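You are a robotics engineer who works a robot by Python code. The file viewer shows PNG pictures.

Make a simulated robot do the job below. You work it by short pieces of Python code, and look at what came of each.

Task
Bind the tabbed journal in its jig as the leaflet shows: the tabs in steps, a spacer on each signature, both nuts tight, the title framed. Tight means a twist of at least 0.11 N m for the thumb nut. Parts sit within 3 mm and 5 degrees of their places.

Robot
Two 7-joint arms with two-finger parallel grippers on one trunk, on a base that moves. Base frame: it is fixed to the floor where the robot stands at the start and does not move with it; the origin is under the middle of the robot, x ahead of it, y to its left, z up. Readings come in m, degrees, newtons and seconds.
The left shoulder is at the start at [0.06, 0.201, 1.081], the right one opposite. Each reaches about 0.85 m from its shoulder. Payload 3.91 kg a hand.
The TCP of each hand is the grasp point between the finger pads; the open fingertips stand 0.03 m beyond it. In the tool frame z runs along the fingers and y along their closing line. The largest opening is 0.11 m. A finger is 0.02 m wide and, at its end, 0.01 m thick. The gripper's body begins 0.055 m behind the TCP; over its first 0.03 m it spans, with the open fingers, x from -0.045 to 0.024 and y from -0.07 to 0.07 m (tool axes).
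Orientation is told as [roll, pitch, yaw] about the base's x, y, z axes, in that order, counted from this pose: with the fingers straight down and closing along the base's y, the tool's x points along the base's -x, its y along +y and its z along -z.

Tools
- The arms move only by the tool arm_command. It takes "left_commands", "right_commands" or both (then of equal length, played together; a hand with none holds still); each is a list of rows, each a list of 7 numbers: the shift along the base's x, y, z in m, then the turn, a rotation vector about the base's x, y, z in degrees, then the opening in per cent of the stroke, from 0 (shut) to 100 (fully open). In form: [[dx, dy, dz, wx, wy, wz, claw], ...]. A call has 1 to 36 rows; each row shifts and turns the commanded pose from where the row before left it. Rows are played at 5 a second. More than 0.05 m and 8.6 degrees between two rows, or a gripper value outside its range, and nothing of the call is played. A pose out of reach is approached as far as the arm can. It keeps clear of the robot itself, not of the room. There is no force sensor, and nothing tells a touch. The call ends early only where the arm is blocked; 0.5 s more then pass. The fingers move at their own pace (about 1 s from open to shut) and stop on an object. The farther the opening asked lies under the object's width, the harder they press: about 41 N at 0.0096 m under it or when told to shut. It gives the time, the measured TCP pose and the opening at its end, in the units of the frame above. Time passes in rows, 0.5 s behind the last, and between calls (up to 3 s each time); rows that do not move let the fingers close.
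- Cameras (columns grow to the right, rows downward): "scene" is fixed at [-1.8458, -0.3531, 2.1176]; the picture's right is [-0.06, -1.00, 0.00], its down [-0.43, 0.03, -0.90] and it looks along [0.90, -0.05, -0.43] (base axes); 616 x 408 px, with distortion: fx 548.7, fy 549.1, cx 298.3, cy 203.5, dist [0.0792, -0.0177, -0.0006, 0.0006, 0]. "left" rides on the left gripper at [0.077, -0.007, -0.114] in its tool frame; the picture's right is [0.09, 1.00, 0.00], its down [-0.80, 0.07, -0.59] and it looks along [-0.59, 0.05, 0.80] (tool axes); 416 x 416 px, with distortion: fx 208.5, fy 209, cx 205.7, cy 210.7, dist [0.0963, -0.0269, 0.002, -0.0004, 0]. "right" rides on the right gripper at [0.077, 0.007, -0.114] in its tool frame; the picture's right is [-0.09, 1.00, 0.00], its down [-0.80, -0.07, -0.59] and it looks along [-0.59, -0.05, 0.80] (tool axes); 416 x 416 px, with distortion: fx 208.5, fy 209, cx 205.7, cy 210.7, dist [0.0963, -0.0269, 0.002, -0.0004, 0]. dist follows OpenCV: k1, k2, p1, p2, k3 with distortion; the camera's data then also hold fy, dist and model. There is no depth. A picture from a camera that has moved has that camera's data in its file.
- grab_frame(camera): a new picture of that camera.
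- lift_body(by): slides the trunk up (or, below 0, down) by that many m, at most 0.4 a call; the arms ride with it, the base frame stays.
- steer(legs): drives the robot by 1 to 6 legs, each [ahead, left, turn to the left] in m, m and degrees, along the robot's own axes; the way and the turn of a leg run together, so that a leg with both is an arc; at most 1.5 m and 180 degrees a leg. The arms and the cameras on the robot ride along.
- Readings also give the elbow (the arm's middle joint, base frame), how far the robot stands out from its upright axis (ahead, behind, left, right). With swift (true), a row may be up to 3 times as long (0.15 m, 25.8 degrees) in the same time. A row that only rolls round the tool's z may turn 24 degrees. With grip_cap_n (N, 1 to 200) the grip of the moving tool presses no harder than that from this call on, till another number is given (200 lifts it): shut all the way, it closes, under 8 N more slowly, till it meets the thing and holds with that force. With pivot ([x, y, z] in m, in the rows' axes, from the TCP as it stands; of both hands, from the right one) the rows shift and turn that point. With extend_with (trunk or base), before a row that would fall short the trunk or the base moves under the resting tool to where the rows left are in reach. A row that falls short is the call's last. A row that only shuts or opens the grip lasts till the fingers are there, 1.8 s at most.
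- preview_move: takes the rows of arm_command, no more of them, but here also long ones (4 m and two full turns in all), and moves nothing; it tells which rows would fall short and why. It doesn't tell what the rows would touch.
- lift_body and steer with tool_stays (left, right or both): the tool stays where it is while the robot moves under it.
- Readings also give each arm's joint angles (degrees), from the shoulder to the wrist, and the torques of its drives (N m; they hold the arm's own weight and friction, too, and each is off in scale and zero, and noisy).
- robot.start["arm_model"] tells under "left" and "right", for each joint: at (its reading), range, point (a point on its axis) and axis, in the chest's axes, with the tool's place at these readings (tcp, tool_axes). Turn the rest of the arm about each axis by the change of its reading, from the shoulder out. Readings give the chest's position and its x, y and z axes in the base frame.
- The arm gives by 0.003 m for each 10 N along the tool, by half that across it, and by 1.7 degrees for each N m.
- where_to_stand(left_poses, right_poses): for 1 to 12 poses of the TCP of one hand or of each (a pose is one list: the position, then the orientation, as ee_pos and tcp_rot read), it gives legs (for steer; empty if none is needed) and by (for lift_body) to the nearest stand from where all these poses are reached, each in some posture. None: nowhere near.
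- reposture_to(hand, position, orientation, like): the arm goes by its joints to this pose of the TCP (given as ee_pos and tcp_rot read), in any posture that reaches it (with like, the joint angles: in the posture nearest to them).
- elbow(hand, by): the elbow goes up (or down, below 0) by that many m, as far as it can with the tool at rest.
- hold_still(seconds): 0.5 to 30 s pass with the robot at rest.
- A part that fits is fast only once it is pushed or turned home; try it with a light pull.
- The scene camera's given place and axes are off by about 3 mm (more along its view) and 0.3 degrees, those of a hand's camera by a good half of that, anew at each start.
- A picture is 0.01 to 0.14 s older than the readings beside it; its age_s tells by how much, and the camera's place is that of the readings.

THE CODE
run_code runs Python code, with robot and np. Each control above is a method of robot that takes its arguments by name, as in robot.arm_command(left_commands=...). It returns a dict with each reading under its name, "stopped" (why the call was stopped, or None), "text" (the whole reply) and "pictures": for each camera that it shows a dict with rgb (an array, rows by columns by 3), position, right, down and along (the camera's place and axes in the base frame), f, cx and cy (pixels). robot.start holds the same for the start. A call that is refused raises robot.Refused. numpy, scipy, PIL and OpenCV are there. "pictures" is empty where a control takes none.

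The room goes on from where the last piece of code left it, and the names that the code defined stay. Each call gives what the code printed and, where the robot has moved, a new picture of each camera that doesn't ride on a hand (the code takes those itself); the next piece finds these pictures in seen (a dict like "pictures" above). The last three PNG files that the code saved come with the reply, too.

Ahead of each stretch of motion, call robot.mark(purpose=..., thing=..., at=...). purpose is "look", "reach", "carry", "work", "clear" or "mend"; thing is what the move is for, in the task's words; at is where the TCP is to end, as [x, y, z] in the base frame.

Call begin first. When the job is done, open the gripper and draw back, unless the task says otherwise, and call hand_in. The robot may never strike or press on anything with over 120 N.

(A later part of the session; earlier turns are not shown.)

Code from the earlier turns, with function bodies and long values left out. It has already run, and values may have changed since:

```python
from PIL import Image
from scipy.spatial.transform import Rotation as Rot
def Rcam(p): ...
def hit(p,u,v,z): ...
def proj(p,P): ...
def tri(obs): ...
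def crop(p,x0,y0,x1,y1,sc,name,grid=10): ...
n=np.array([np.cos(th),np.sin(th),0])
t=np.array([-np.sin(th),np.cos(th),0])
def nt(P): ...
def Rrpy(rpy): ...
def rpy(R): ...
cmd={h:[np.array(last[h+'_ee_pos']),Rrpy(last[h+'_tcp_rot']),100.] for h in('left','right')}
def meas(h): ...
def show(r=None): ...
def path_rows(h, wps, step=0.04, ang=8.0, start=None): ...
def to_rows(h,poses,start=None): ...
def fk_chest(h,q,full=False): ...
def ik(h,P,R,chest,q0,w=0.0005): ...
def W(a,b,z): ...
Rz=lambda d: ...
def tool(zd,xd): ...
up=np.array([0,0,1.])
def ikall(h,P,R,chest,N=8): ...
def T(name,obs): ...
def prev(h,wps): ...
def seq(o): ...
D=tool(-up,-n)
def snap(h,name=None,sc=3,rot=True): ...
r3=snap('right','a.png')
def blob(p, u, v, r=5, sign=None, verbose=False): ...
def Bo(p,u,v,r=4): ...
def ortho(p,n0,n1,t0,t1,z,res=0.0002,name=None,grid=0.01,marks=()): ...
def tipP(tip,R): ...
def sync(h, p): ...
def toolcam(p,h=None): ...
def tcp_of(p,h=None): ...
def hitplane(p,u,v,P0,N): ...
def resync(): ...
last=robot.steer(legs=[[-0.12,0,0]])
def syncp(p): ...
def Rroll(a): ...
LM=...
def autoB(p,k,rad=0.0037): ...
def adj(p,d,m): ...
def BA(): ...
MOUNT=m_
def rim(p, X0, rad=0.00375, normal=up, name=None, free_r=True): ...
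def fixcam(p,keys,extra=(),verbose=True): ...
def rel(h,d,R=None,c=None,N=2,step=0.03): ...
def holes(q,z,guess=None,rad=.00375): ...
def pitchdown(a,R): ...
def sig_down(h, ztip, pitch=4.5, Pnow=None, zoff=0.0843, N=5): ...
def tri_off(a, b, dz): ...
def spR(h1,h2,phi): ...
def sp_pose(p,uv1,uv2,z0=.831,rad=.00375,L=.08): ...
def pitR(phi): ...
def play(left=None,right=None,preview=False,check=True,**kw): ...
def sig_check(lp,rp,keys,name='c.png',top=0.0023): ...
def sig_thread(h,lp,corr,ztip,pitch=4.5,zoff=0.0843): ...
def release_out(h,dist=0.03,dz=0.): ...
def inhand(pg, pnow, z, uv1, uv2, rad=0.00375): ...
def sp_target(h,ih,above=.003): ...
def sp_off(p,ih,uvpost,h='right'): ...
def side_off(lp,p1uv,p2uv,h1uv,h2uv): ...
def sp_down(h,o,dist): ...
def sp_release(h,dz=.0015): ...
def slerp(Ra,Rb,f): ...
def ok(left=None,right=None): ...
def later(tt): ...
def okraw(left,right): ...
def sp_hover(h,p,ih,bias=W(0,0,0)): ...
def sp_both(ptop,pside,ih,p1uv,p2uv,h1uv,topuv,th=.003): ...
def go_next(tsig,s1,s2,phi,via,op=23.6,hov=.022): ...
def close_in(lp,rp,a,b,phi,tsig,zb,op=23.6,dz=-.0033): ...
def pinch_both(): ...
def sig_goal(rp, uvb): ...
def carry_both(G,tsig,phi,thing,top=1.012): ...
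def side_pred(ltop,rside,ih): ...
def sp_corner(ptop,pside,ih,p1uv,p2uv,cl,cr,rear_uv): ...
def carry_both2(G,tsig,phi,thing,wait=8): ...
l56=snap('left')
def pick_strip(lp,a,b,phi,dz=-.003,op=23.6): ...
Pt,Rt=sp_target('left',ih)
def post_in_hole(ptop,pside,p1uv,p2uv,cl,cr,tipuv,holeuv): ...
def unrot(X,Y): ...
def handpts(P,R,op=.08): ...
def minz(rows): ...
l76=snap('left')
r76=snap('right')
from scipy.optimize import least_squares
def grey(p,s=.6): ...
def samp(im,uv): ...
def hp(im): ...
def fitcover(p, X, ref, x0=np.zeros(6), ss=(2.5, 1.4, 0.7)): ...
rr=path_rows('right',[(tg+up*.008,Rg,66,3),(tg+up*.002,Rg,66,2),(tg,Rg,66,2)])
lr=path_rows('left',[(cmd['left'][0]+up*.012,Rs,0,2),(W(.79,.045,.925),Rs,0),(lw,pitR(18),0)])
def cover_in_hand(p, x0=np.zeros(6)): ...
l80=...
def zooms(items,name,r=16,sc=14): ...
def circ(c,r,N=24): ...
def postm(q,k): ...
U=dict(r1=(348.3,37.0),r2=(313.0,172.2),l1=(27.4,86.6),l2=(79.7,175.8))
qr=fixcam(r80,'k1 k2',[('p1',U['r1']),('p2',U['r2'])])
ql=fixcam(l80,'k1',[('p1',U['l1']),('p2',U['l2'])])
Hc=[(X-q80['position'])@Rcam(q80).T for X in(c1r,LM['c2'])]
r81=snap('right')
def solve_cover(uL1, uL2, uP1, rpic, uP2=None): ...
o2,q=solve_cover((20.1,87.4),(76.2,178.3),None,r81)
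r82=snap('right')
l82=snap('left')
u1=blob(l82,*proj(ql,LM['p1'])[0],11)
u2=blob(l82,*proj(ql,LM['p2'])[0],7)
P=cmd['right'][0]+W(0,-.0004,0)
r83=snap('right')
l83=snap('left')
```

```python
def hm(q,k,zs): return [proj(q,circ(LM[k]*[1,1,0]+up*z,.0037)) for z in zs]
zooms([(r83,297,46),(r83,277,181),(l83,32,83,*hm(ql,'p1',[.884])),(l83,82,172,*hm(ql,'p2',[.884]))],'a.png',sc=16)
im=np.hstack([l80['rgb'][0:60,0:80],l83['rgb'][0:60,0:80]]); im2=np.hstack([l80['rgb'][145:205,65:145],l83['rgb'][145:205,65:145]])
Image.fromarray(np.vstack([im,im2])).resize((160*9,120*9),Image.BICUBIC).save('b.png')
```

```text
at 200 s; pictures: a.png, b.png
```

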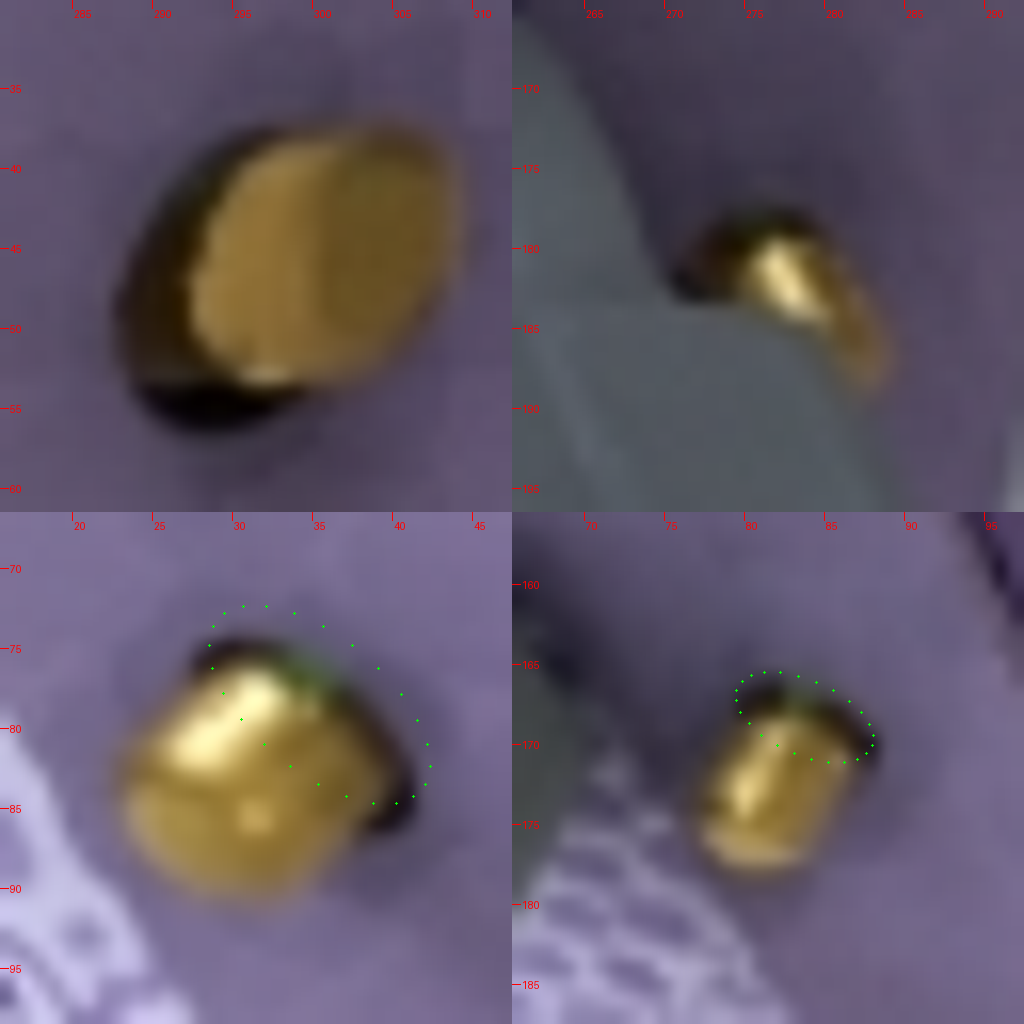

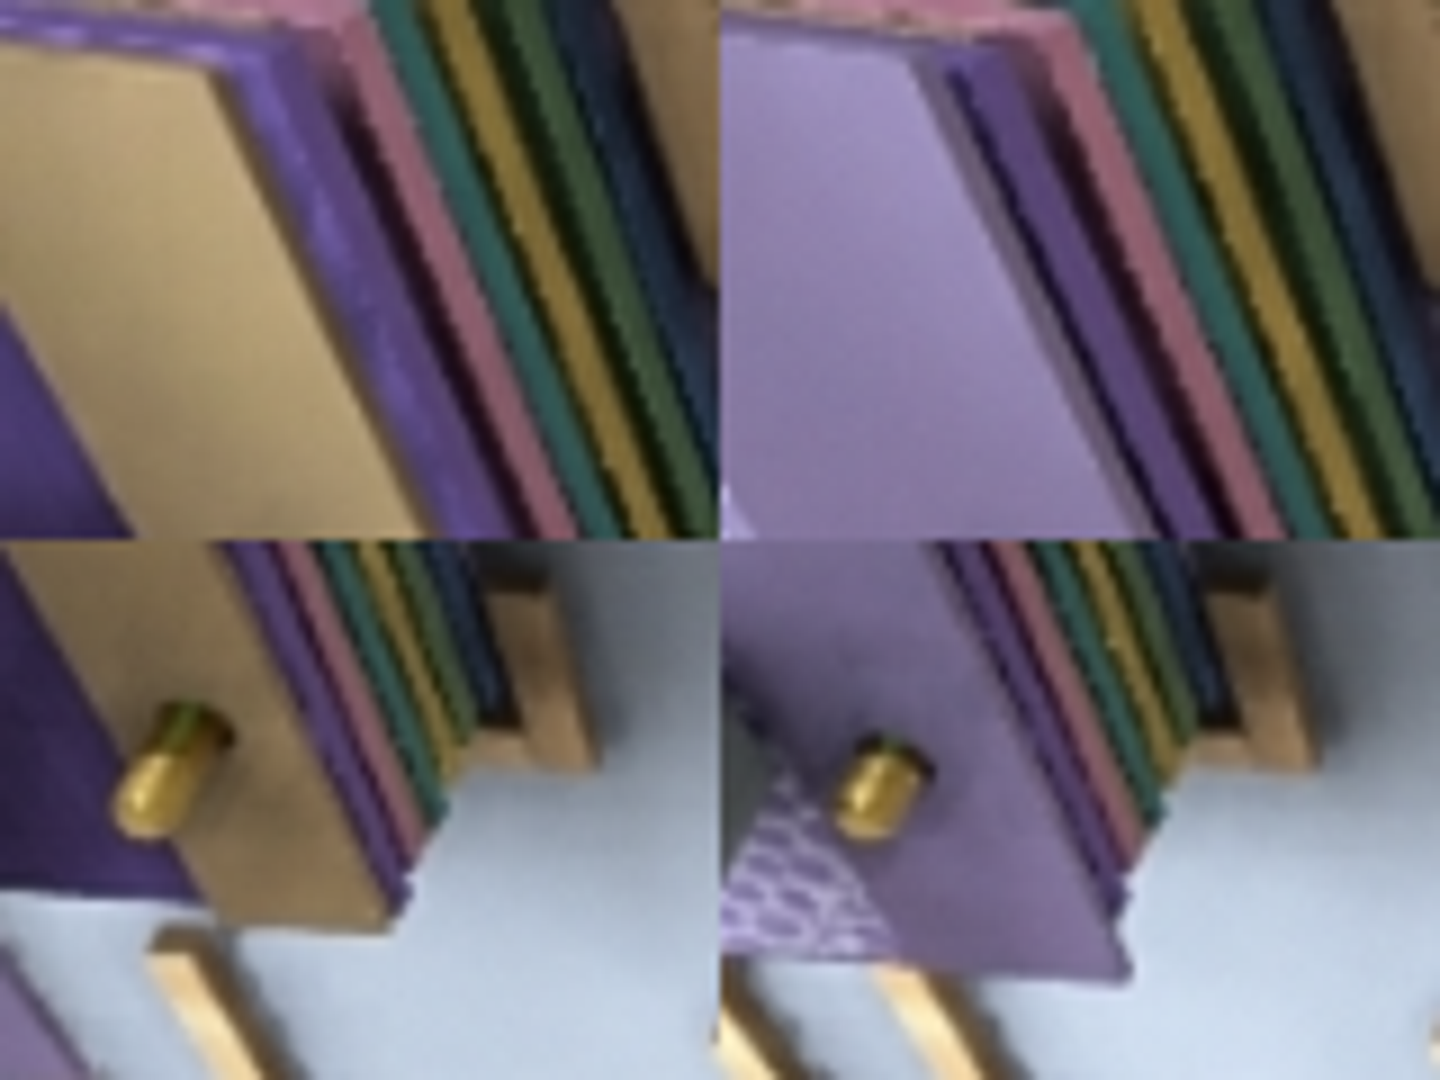

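```python
def jac(h,q):
    P,R,pts,axs=fk_chest(h,q,True); cR=np.array(last['chest_axes']).T
    return np.array([np.r_[cR@np.cross(a_,P-p_),cR@a_] for p_,a_ in zip(pts,axs)])
def wrench(h,q,dt):
    J=jac(h,q); w=1/np.array([.2,.25,.2,.12,.04,.04,.04])
    x=np.linalg.lstsq(J*w[:,None],-np.array(dt)*w,rcond=None)[0]; return nt(x[:3]),nt(x[3:])
print(last.keys())
q_=last['right_joint angles'] if 'right_joint angles' in last else None
print(wrench('right',np.array(q_),np.array([-5.89,-15.59,2.9,-4.15,0.23,-0.21,0.08])-np.array([-6.75,-17.75,3.25,-5.1,0.06,0.02,0.08])))
print(robot.grab_frame(camera='right').keys())
# heights from the left camera
for nm,uv,k in(('spacer h1',(39.2,76.0),'p1'),('spacer h2',(86,165.3),'p2'),('cover h1',(34.5,80.5),'p1'),('cover h2',(84,169.6),'p2')):
    print(nm,nt(hitplane(ql,*uv,LM[k],t)),nt(hitplane(ql,*uv,LM[k],n)))
```

```text
dict_keys(['stopped', 'text', 'clock', 'left_ee_pos', 'left_tcp_rot', 'left_opening', 'left_joint angles', 'left_joint torques', 'left_elbow', 'right_ee_pos', 'right_tcp_rot', 'right_opening', 'right_joint angles', 'right_joint torques', 'right_elbow', "right joints allow a turn about the tool's z of", 'trunk travel left (down, up)', 'robot x, y, heading', 'stands out', 'chest position', 'chest axes', 'pictures'])
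Traceback (most recent call last):
  File "code127", line 9, in <module>
    print(wrench('right',np.array(q_),np.array([-5.89,-15.59,2.9,-4.15,0.23,-0.21,0.08])-np.array([-6.75,-17.75,3.25,-5.1,0.06,0.02,0.08])))
          ~~~~~~^^^^^^^^^^^^^^^^^^^^^^^^^^^^^^^^^^^^^^^^^^^^^^^^^^^^^^^^^^^^^^^^^^^^^^^^^^^^^^^^^^^^^^^^^^^^^^^^^^^^^^^^^^^^^^^^^^^^^^^^^^^
  File "code127", line 5, in wrench
    J=jac(h,q); w=1/np.array([.2,.25,.2,.12,.04,.04,.04])
  File "code127", line 2, in jac
    P,R,pts,axs=fk_chest(h,q,True); cR=np.array(last['chest_axes']).T
                                                ~~~~^^^^^^^^^^^^^^
KeyError: 'chest_axes'
at 200 s; pictures: none, as the robot has not moved
```

```python
def jac(h,q):
    P,R,pts,axs=fk_chest(h,q,True); cR=np.array(last['chest axes']).T
    return np.array([np.r_[cR@np.cross(a_,P-p_),cR@a_] for p_,a_ in zip(pts,axs)])
print(wrench('right',np.array(q_),np.array([-5.89,-15.59,2.9,-4.15,0.23,-0.21,0.08])-np.array([-6.75,-17.75,3.25,-5.1,0.06,0.02,0.08])))
print(robot.grab_frame(camera='right').keys())
for nm,uv,k in(('spacer h1',(39.2,76.0),'p1'),('spacer h2',(86,165.3),'p2'),('cover h1',(34.5,80.5),'p1'),('cover h2',(84,169.6),'p2')):
    print(nm,nt(hitplane(ql,*uv,LM[k],t)),nt(hitplane(ql,*uv,LM[k],n)))
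q_r=fixcam(r83,'k1 k2',[('p1',(304,45))]); print([nt(q_r['position']+h_@Rcam(q_r)) for h_ in Hc])
ortho(l56,.55,.74,-.15,.0,.877,res=.0002,name='a.png')
```

```text
(array([0.4872, 0.2764, 4.407 ]), array([-0.3375,  0.1718, -0.0006]))
dict_keys(['stopped', 'text', 'taken', 'pictures'])
spacer h1 [ 0.6001 -0.0199  0.8793] [ 0.5998 -0.0195  0.8799]
spacer h2 [ 0.6805 -0.0203  0.8788] [ 0.6798 -0.0198  0.8795]
cover h1 [ 0.6001 -0.0199  0.8859] [ 0.5998 -0.0195  0.8865]
cover h2 [ 0.6808 -0.0203  0.8846] [ 0.6798 -0.0195  0.8856]
fix [ 0.3  0.6  0.1  0.2 -0.4  1.5] res [-0.  -0.1 -0.2  0.1  0.2  0. ]
[array([ 0.6005, -0.021 ,  0.8847]), array([ 0.6804, -0.0208,  0.8845])]
at 200 s; pictures: a.png
```

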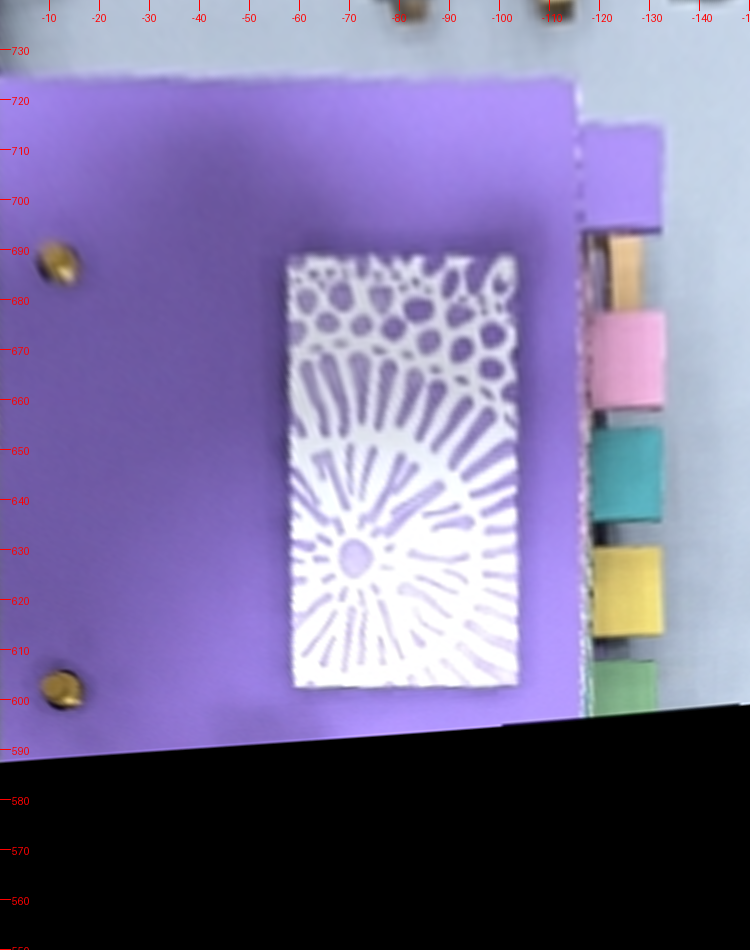

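```python
ihS=inhand(l76,l83,.8401,(212,139),(202.5,213))
syncp(l83); Pt,Rt=sp_target('left',ihS,above=.005); print(nt(Pt),rpy(Rt))
P=cmd['right'][0]; Rw=Rot.from_rotvec(n*np.radians(20)).as_matrix()@D; print('fingers point',nt(Rw[:,2]))
wp=W(.665,-.18,.95)
rr=path_rows('right',[(P+up*.001,None,67,3),(P+up*.022,None,67,2),(W(.67,-.11,.95),slerp(D,Rw,.3),55),(wp,Rw,35)],step=.03)
lr=[tuple(cmd['left'])]*6+path_rows('left',[(Pt+t*.04+up*.006,Rt,0),(Pt+t*.024+up*.002,Rt,0,2)],step=.025)
print(len(rr),len(lr))
robot.mark(purpose='clear',thing='front cover',at=wp.round(3).tolist())
play(left=lr,right=rr)
r84=snap('right'); l84=snap('left')
crop(l84,80,40,300,250,4,'a.png',grid=20); crop(r84,160,0,416,250,4,'b.png',grid=20)
```

```text
in hand [array([0.0369, 0.0006, 0.0159]), array([-0.0399,  0.0003,  0.0408])] 0.0807
Traceback (most recent call last):
  File "code129", line 2, in <module>
    syncp(l83); Pt,Rt=sp_target('left',ihS,above=.005); print(nt(Pt),rpy(Rt))
                      ~~~~~~~~~^^^^^^^^^^^^^^^^^^^^^^^
  File "code51", line 4, in sp_target
    d=ih[1]-ih[0]; d/=np.linalg.norm(d); y=np.cross(np.cross(d,Y),d); y/=np.linalg.norm(y)
                                                    ~~~~~~~~^^^^^
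ValueError: At least one array has zero dimension
at 200 s; pictures: none, as the robot has not moved
```

```python
Y=np.array([0,1.,0])
Pt,Rt=sp_target('left',ihS,above=.005); print(nt(Pt),rpy(Rt),nt(Pt+Rt@ihS[0]),nt(Pt+Rt@ihS[1]))
P=cmd['right'][0]; Rw=Rot.from_rotvec(n*np.radians(20)).as_matrix()@D; print('fingers point',nt(Rw[:,2]))
assert Rw[:,2]@t>0 and abs(nt(Pt)[2]-.928)<.006
wp=W(.665,-.18,.95)
rr=path_rows('right',[(P+up*.001,None,67,3),(P+up*.022,None,67,2),(W(.67,-.11,.95),slerp(D,Rw,.3),55),(wp,Rw,35)],step=.03)
lr=[tuple(cmd['left'])]*6+path_rows('left',[(Pt+t*.04+up*.006,Rt,0),(Pt+t*.024+up*.002,Rt,0,2)],step=.025)
print(len(rr),len(lr))
robot.mark(purpose='clear',thing='front cover',at=wp.round(3).tolist())
play(left=lr,right=rr)
r84=snap('right'); l84=snap('left')
crop(l84,80,40,300,250,4,'a.png',grid=20); crop(r84,160,0,416,250,4,'b.png',grid=20)
```

```text
[ 0.6294 -0.0199  0.9288] [-103.101     5.6841   89.1863] [ 0.5992 -0.0193  0.9023] [ 0.6799 -0.0196  0.9023]
fingers point [-0.      0.342  -0.9397]
10 12
t 203.8 stopped None
left [ 0.5959 -0.1982  0.9294] [0.1, -18.1, -18.9] open 0.0188 err mm [-1.6 -0.3 -1.4] deg [  50.77 -101.13  -63.51] 
   q [16.7, 65.2, 59.4, 92.7, 90.1, -72.2, -110.4] tq [-4.88, -16.53, 6.57, -2.14, -0.3, 0.16, 0.02]
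right [ 0.5716 -0.3857  0.9525] [19.9, -0.1, -18.5] open 0.0383 err mm [-0.6 -2.   2.5] deg [  39.41  -61.36 -106.85] 
   q [12.6, 51.9, 27.6, 72.0, -24.6, 61.9, 17.0] tq [-6.35, -16.3, 4.4, -4.35, 0.36, -0.05, 0.11]
at 204 s; pictures: scene, a.png, b.png
```

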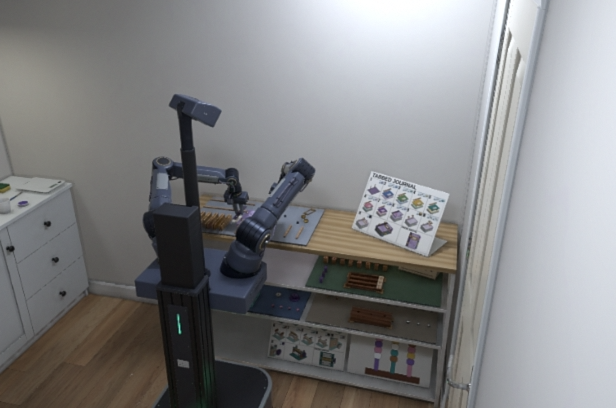

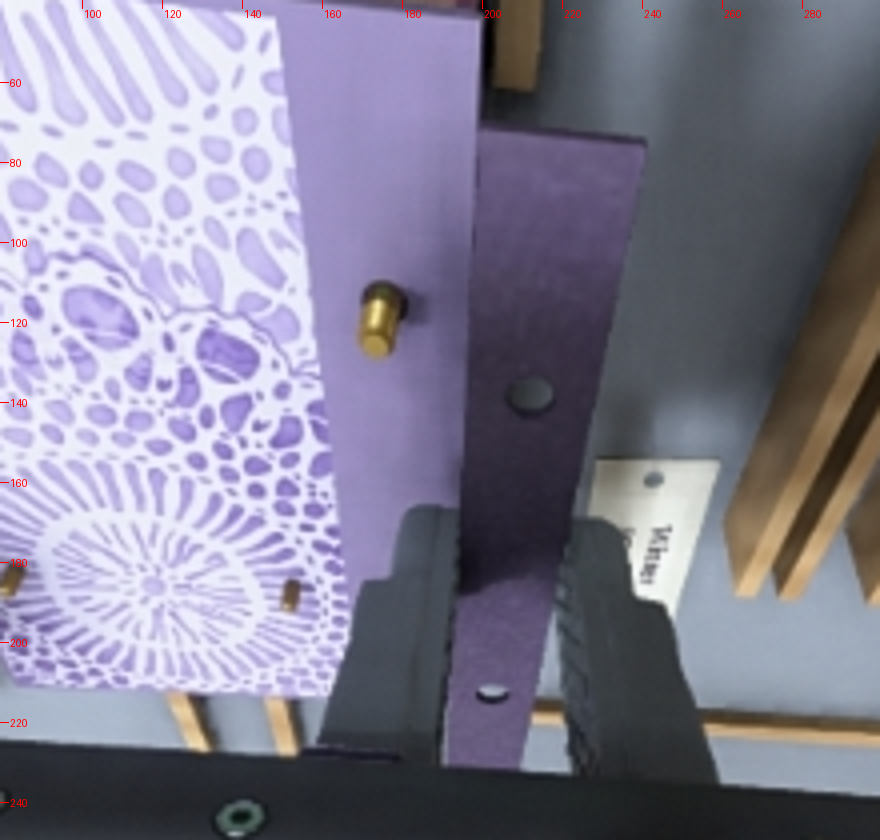

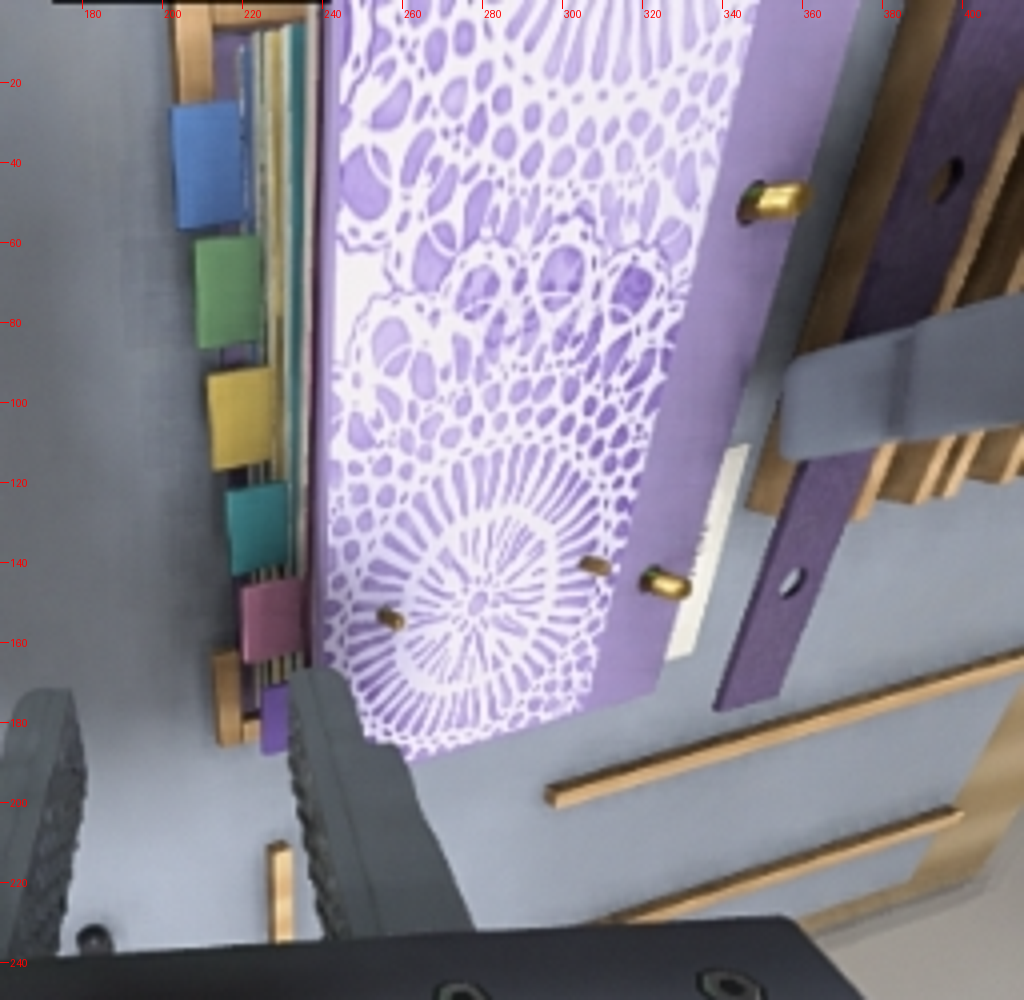

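```python
zooms([(r84,354,49),(r84,326,145),(r84,396,44),(r84,357,145),(l84,174,120),(l84,212,138),(l84,202,212),(l84,243,159)],'a.png',r=13,sc=14)
```

```text
at 204 s; pictures: a.png
```

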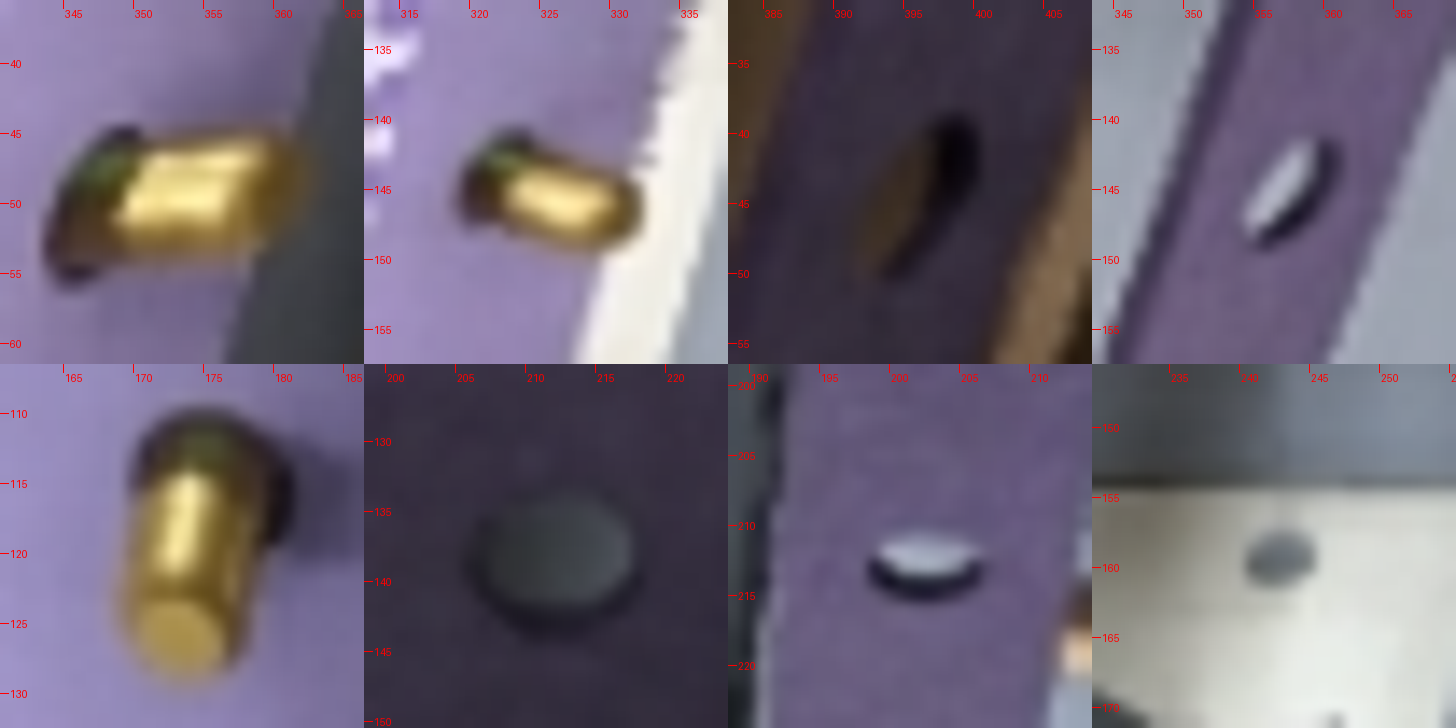

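```python
def bundle(pics,known,free,extra=None,verbose=True):
    # known: {name:[uv per pic or None]} in LM ; free: {name:(X0,[uv...])}
    names=list(free); m=[MOUNT[p['hand']] for p in pics]; K=len(pics)
    def un(x): return [adj(p,x[6*i:6*i+6],m[i]) for i,p in enumerate(pics)],{k:free[k][0]+x[6*K+3*j:6*K+3*j+3]*.001 for j,k in enumerate(names)}
    def f(x):
        qs,Xs=un(x); r=[x[:6*K]/np.tile([1.]*3+[2.]*3,K)]
        for k,uvs in known.items():
            r+=[(proj(q_,LM[k])[0]-uv)/.3 for q_,uv in zip(qs,uvs) if uv is not None]
        for k in names:
            r+=[(proj(q_,Xs[k])[0]-uv)/.3 for q_,uv in zip(qs,free[k][1]) if uv is not None]
        if extra: r.append(np.atleast_1d(extra(Xs)))
        return np.concatenate(r)
    s=least_squares(f,np.zeros(6*K+3*len(names))); qs,Xs=un(s.x)
    if verbose:
        print('cams',s.x[:6*K].round(1),'res',(s.fun[6*K:]*.3).round(1))
        for k in names: print(k,nt(Xs[k]))
    return qs,Xs
LM['p1']=W(.5998,-.0201,.8946);LM['p2']=W(.6798,-.0202,.8946)
qs,Xs=bundle([l84,r84],dict(p1=[(173.3,126.1),(360.3,48.8)],p2=[None,(330.7,146.8)],k1=[(242.8,159.3),None]),
  dict(h1=(W(.6,0,.904),[(212,138.9),(396,44.7)]),h2=(W(.68,0,.904),[(202.5,212.9),(357.7,145.3)]),c1=(W(.6,-.02,.883),[(175.6,114.8),(347,50.3)]),
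       pinL=(W(.67,-.044,.887),[(152,188.3),(308.2,140.8)]),pinR=(W(.67,-.104,.887),[(82,185),(257.2,154)])),
  extra=lambda X_:(np.linalg.norm(X_['h1']-X_['h2'])-.08)/.0002)
```

```text
cams [-0.2  1.9  0.3 -1.4  1.3  1.6  1.4 -0.1 -0.3  1.1  1.  -0.3] res [ 0.2 -0.3  0.1  0.1  0.1  0.3 -0.1  0.2  0.1  0.2 -0.1 -0.  -0.   0.2 -0.1 -0.4  0.   0.  -0.  -0.   0.   0.1 -0.1 -0.1 -0.1 -0.2  0.2  0.2  0.2]
h1 [0.6    0.0044 0.9041]
h2 [0.6801 0.0038 0.9039]
c1 [ 0.6001 -0.02    0.882 ]
pinL [ 0.6703 -0.044   0.8869]
pinR [ 0.6706 -0.104   0.8886]
at 204 s; pictures: none, as the robot has not moved
```

```python
qL,qR=qs
mid=(Xs['h1']+Xs['h2'])/2; tm=(LM['p1']+LM['p2'])/2+up*.0046
Rn=Rz(.35); P=cmd['left'][0]; Pn=tm+Rn@(tcp_of(qL)[0]-mid)-tcp_of(qL)[0]+P; Rn=Rn@cmd['left'][1]; print(nt(Pn-P))
robot.mark(purpose='carry',thing='spine strip',at=(Pn-up*.015).round(3).tolist())
play(left=path_rows('left',[(Pn+t*.005+up*.002,Rn,0,2),(Pn,Rn,0,2)]))
r85=snap('right'); l85=snap('left')
u1=proj(qR,LM['p1']+up*.0046)[0];u2=proj(qR,LM['p2']+up*.0046)[0]; print(u1,u2)
zooms([(r85,*u1,[u1]),(r85,*u2,[u2]),(l85,212,136),(l85,202,212)],'a.png',r=13,sc=18)
```

```text
[-0.0003 -0.0243 -0.0048]
t 204.9 stopped None
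left [ 0.5895 -0.22    0.924 ] [0.1, -18.1, -18.9] open 0.0188 err mm [ 0.   0.9 -2. ] deg [  51.11 -101.04  -63.74] 
   q [13.3, 67.0, 58.3, 90.8, 89.7, -72.6, -108.6] tq [-5.66, -16.26, 6.87, -2.92, -0.24, 0.03, 0.02]
right [ 0.5717 -0.3858  0.9525] [19.9, -0.1, -18.5] open 0.0383 err mm [-0.5 -2.1  2.5] deg [  39.41  -61.36 -106.85] 
   q [12.6, 51.9, 27.6, 72.0, -24.6, 61.9, 17.1] tq [-6.1, -16.71, 4.46, -4.23, 0.37, -0.07, 0.08]
[365.6725  48.5773] [334.4033 148.3621]
at 205 s; pictures: scene, a.png
```

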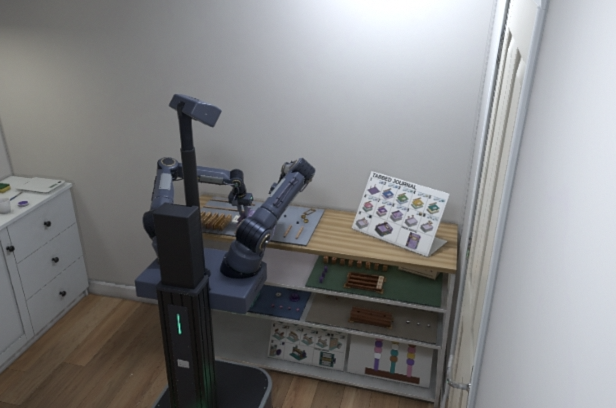

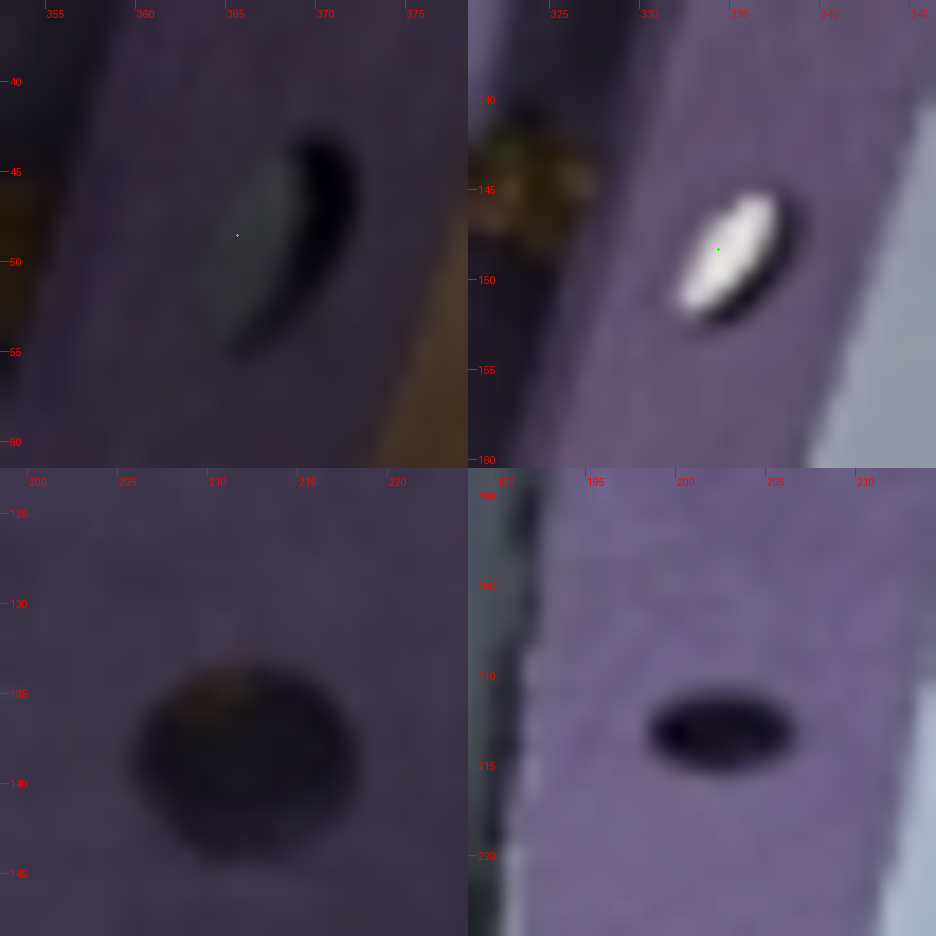

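```python
NN,TT=np.meshgrid(np.arange(.57,.66,.0008),np.arange(-.115,-.052,.0008),indexing='ij')
CP2=NN.reshape(-1,1)*n+TT.reshape(-1,1)*t+(.882+.025*(-.02-TT.reshape(-1,1)))*up
HcS=[(Xs[k]-qL['position'])@Rcam(qL).T for k in('h1','h2')]
def strip_off(lp,ru):
    q0=adj(lp,np.zeros(6),MOUNT['left']); q0['position']=q0['position']+(qL['position']-adj(l84,np.zeros(6),MOUNT['left'])['position'])
    uv=proj(q0,CP2); k=(uv[:,0]<160)&(uv[:,0]>5)&(uv[:,1]>5)|((uv[:,0]<178)&(uv[:,1]<160)&(uv[:,1]>5))
    q=fitcover(q0,CP2[k],(qL,CP2[k])); H=[q['position']+h_@Rcam(q) for h_ in HcS]
    for H_,kk,u in zip(H,('p1','p2'),ru):
        print(kk,'post - hole mm',(nt(LM[kk]-H_)*1000).round(2),'right px',proj(qR,H_)[0].round(1),u)
        if u is not None: print('   tri',(nt(LM[kk]-tri([(q,*proj(q,H_)[0]),(qR,*u)])[0])*1000).round(2))
    print('post px',proj(q,[LM['p1'],LM['p2']]))
    return q
q85=strip_off(l85,[(367.8,48.8),(335.7,149.0)])
```

```text
fit [ 1.34 -0.96 -0.85 -0.14 -2.33  1.57] corr 0.964
p1 post - hole mm [-0.56 -1.77 -4.89] right px [367.5  49.2] (367.8, 48.8)
   tri [-0.36 -1.74 -5.1 ]
p2 post - hole mm [-0.66 -1.29 -4.54] right px [335.2 148.7] (335.7, 149.0)
   tri [-0.73 -1.39 -4.8 ]
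post px [[209.3989 133.0997]
 [201.3061 208.6101]]
at 205 s; pictures: none, as the robot has not moved
```

```python
P=cmd['left'][0]+W(-.0005,-.0015,0); Rn=Rz(.25)@cmd['left'][1]
play(left=path_rows('left',[(P-up*.0005,Rn,0,1),(P-up*.006,Rn,0,3)]))
r86=snap('right'); l86=snap('left')
q86=strip_off(l86,[None,None])
zooms([(r86,360,49),(r86,331,147),(l86,212,138),(l86,202,212)],'a.png',r=13,sc=18)
```

```text
t 206.0 stopped None
left [ 0.5882 -0.2206  0.9191] [0.2, -17.9, -18.3] open 0.0188 err mm [-0.3  1.6 -0.9] deg [  51.83 -100.38  -63.68] 
   q [13.0, 67.6, 57.7, 90.9, 89.1, -72.3, -107.5] tq [-5.19, -16.61, 6.45, -1.94, -0.4, 0.2, 0.1]
right [ 0.5717 -0.3858  0.9524] [19.9, -0.1, -18.5] open 0.0383 err mm [-0.5 -2.1  2.4] deg [  39.41  -61.36 -106.85] 
   q [12.6, 51.9, 27.6, 72.0, -24.6, 61.9, 17.1] tq [-6.17, -16.59, 4.43, -4.23, 0.37, -0.06, 0.09]
fit [ 1.65 -0.09  0.69 -2.3   0.57  1.57] corr 0.962
p1 post - hole mm [0.53 0.69 0.8 ] right px [359.1  48.3] None
p2 post - hole mm [0.43 0.42 1.2 ] right px [329.6 146.4] None
post px [[213.0678 140.739 ]
 [202.8334 214.4202]]
at 206 s; pictures: scene, a.png
```

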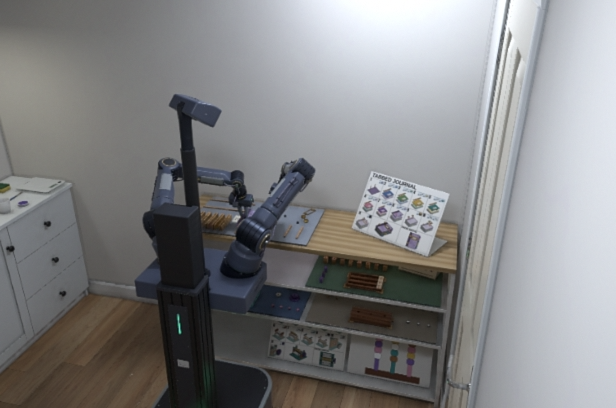

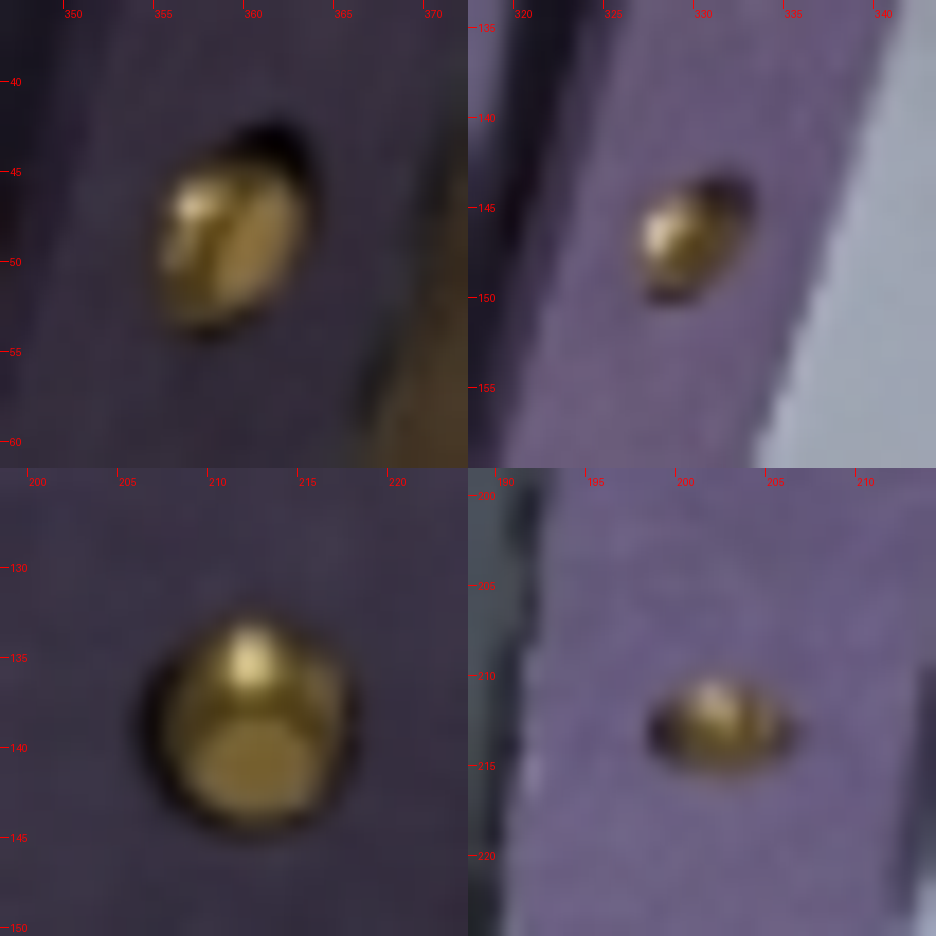

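```python
P=cmd['left'][0]+W(.0003,.0003,0)
play(left=path_rows('left',[(P-up*.0065,None,0,3)]))
r87=snap('right'); l87=snap('left')
q87=strip_off(l87,[None,None])
zooms([(r87,356,49),(r87,327,146),(l87,212,142),(l87,202,215)],'a.png',r=13,sc=18)
```

```text
t 206.8 stopped None
left [ 0.589  -0.2217  0.9135] [0.0, -18.2, -18.4] open 0.0188 err mm [0.1 0.3 0. ] deg [  51.69 -100.78  -63.46] 
   q [13.1, 68.0, 57.3, 90.9, 88.6, -71.7, -107.3] tq [-4.41, -14.1, 5.03, -1.09, -0.07, 0.16, 0.11]
right [ 0.5715 -0.3857  0.9527] [19.9, -0.1, -18.5] open 0.0383 err mm [-0.7 -2.   2.7] deg [  39.41  -61.36 -106.85] 
   q [12.6, 51.9, 27.6, 72.0, -24.6, 61.9, 17.1] tq [-6.14, -16.18, 4.39, -4.32, 0.35, -0.1, 0.08]
fit [ 1.13 -1.31  1.23 -2.94 -0.81  2.15] corr 0.962
p1 post - hole mm [-0.28  0.64  5.2 ] right px [353.9  49.8] None
p2 post - hole mm [-0.38  0.43  5.44] right px [326.2 146. ] None
post px [[213.1182 144.2293]
 [202.7634 217.7583]]
at 207 s; pictures: scene, a.png
```

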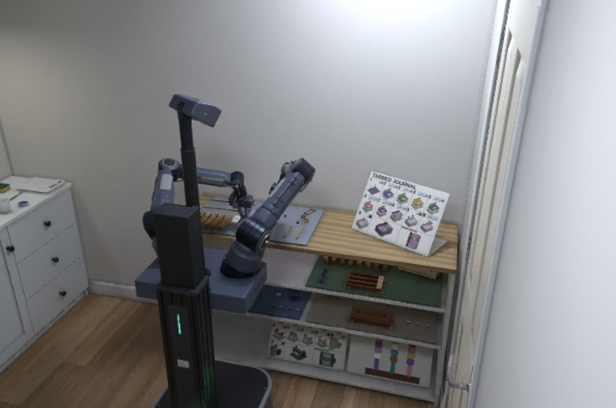

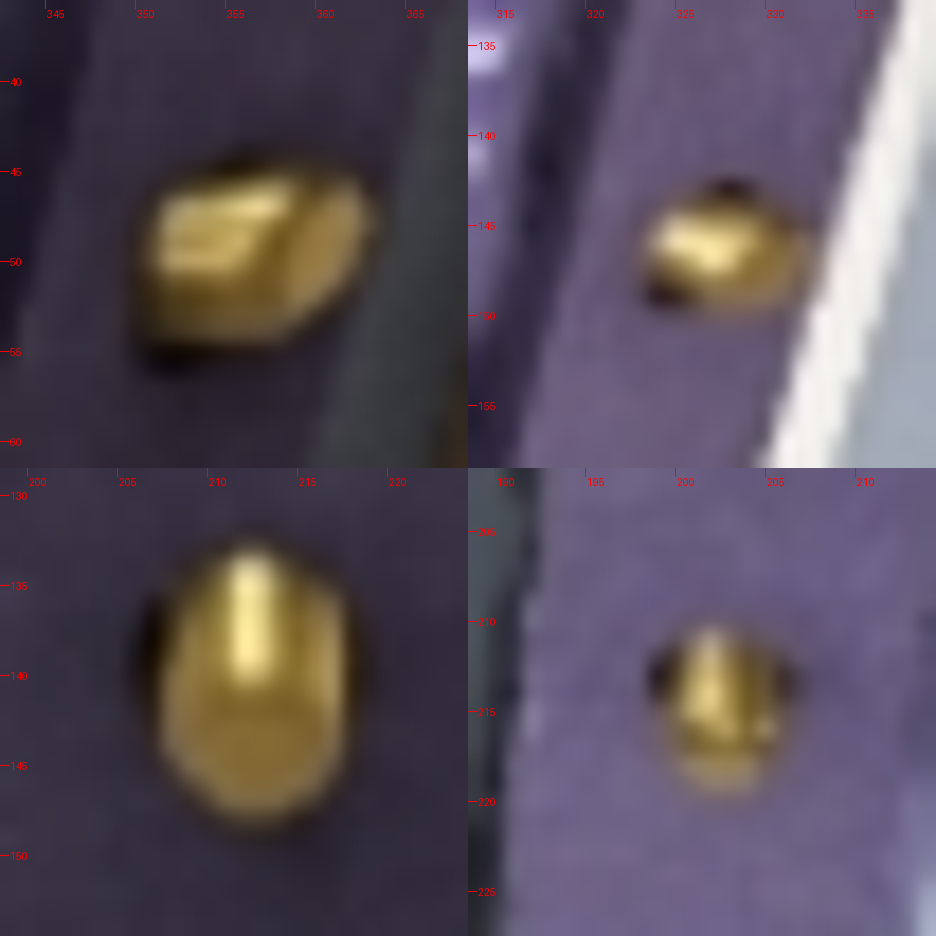

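```python
P=cmd['left'][0]; Rlw=Rot.from_rotvec(n*np.radians(-30)).as_matrix()@pitR(5); print(nt(Rlw[:,2]))
lw=W(.672,.135,.94)
robot.mark(purpose='clear',thing='spine strip',at=lw.round(3).tolist())
lr=path_rows('left',[(P+up*.0012,None,26,3),(P+up*.025,None,26,2),(W(.64,.03,.955),slerp(cmd['left'][1],Rlw,.35),35),(lw,Rlw,40)],step=.035)
print(len(lr),minz(lr))
play(left=lr)
r88=snap('right'); l88=snap('left')
crop(l88,0,0,260,250,4,'a.png',grid=20); crop(r88,280,0,400,200,6,'b.png',grid=20)
```

```text
[ 0.0872 -0.4981 -0.8627]
11 0.882
t 210.7 stopped None
left [ 0.68   -0.0886  0.9391] [-30.2, -4.6, -16.2] open 0.0438 err mm [ 0.2 -1.  -0.9] deg [  25.88 -123.72  -29.23] 
   q [42.4, 73.1, 77.5, 74.3, 116.0, -73.6, -152.1] tq [-5.5, -17.93, 6.95, -0.61, 0.4, 0.37, 0.12]
right [ 0.5715 -0.3846  0.9529] [19.9, -0.1, -18.5] open 0.0383 err mm [-0.7 -0.9  2.9] deg [  39.41  -61.36 -106.85] 
   q [12.6, 52.1, 27.5, 72.0, -24.7, 61.5, 17.1] tq [-6.14, -16.48, 4.44, -4.2, 0.37, -0.06, 0.09]
at 211 s; pictures: scene, a.png, b.png
```

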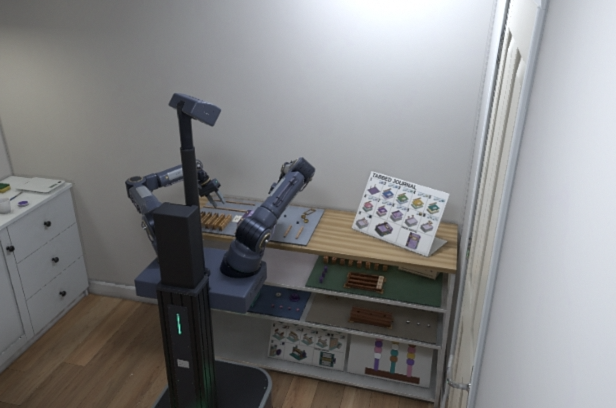

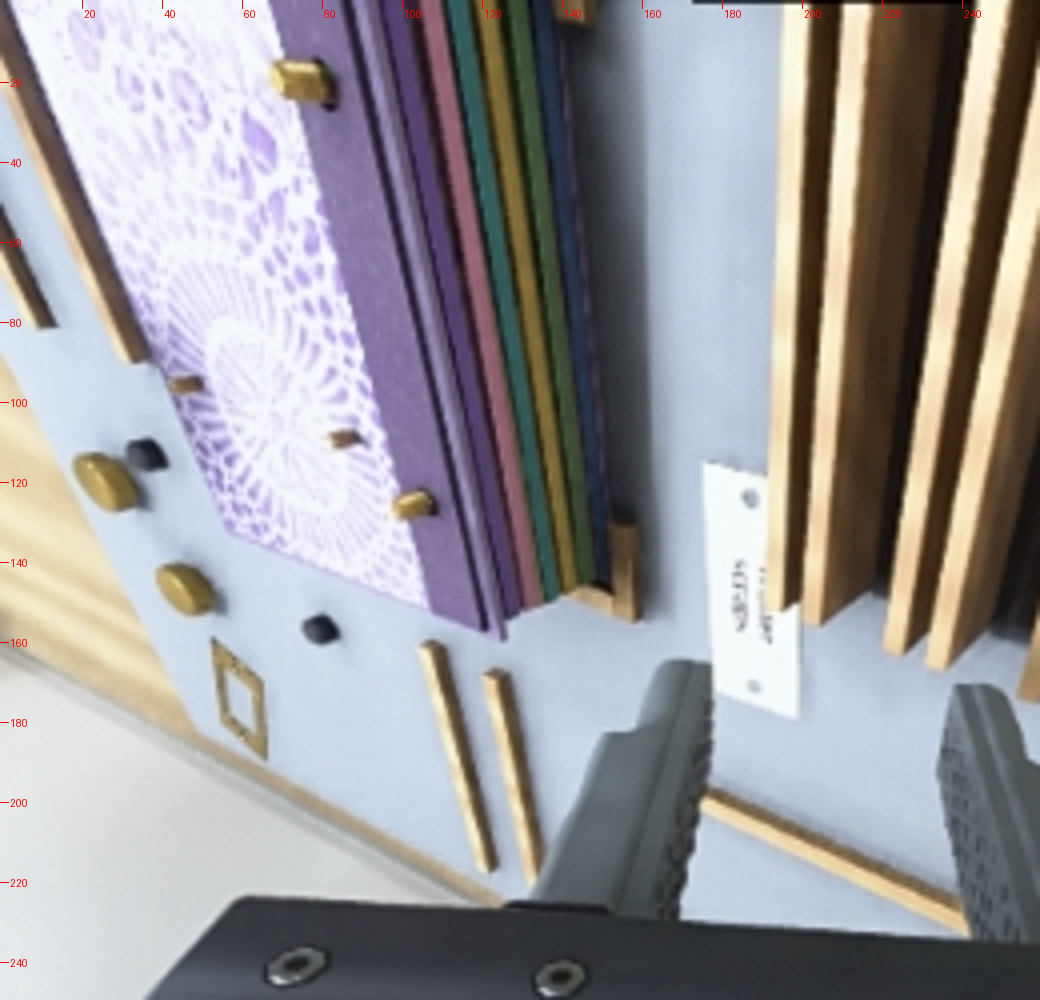

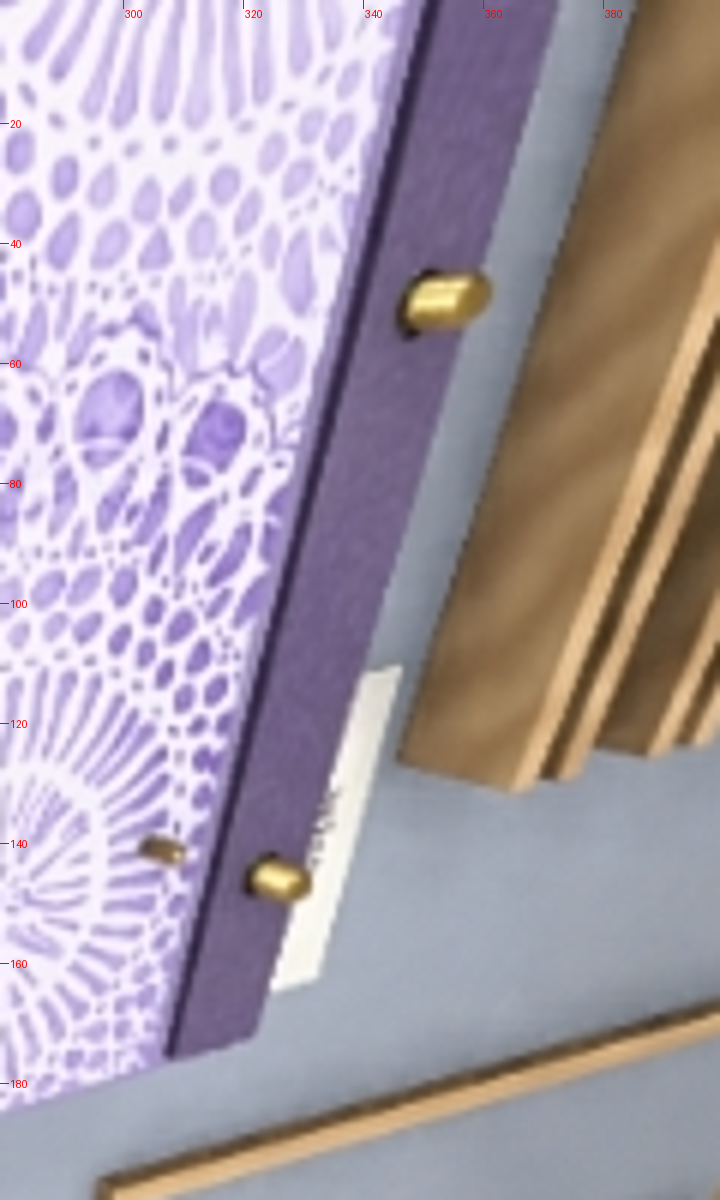

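```python
zooms([(l88,75,20),(l88,102,125),(r88,353,49),(r88,326,146),(l88,26,119),(l88,46,147),(r3,198,183),(r3,218,206)],'a.png',r=13,sc=14)
zooms([(l88,59,174),(l88,79,157),(l88,36,113),(r76,229,221)],'b.png',r=18,sc=14)
```

```text
at 211 s; pictures: a.png, b.png
```

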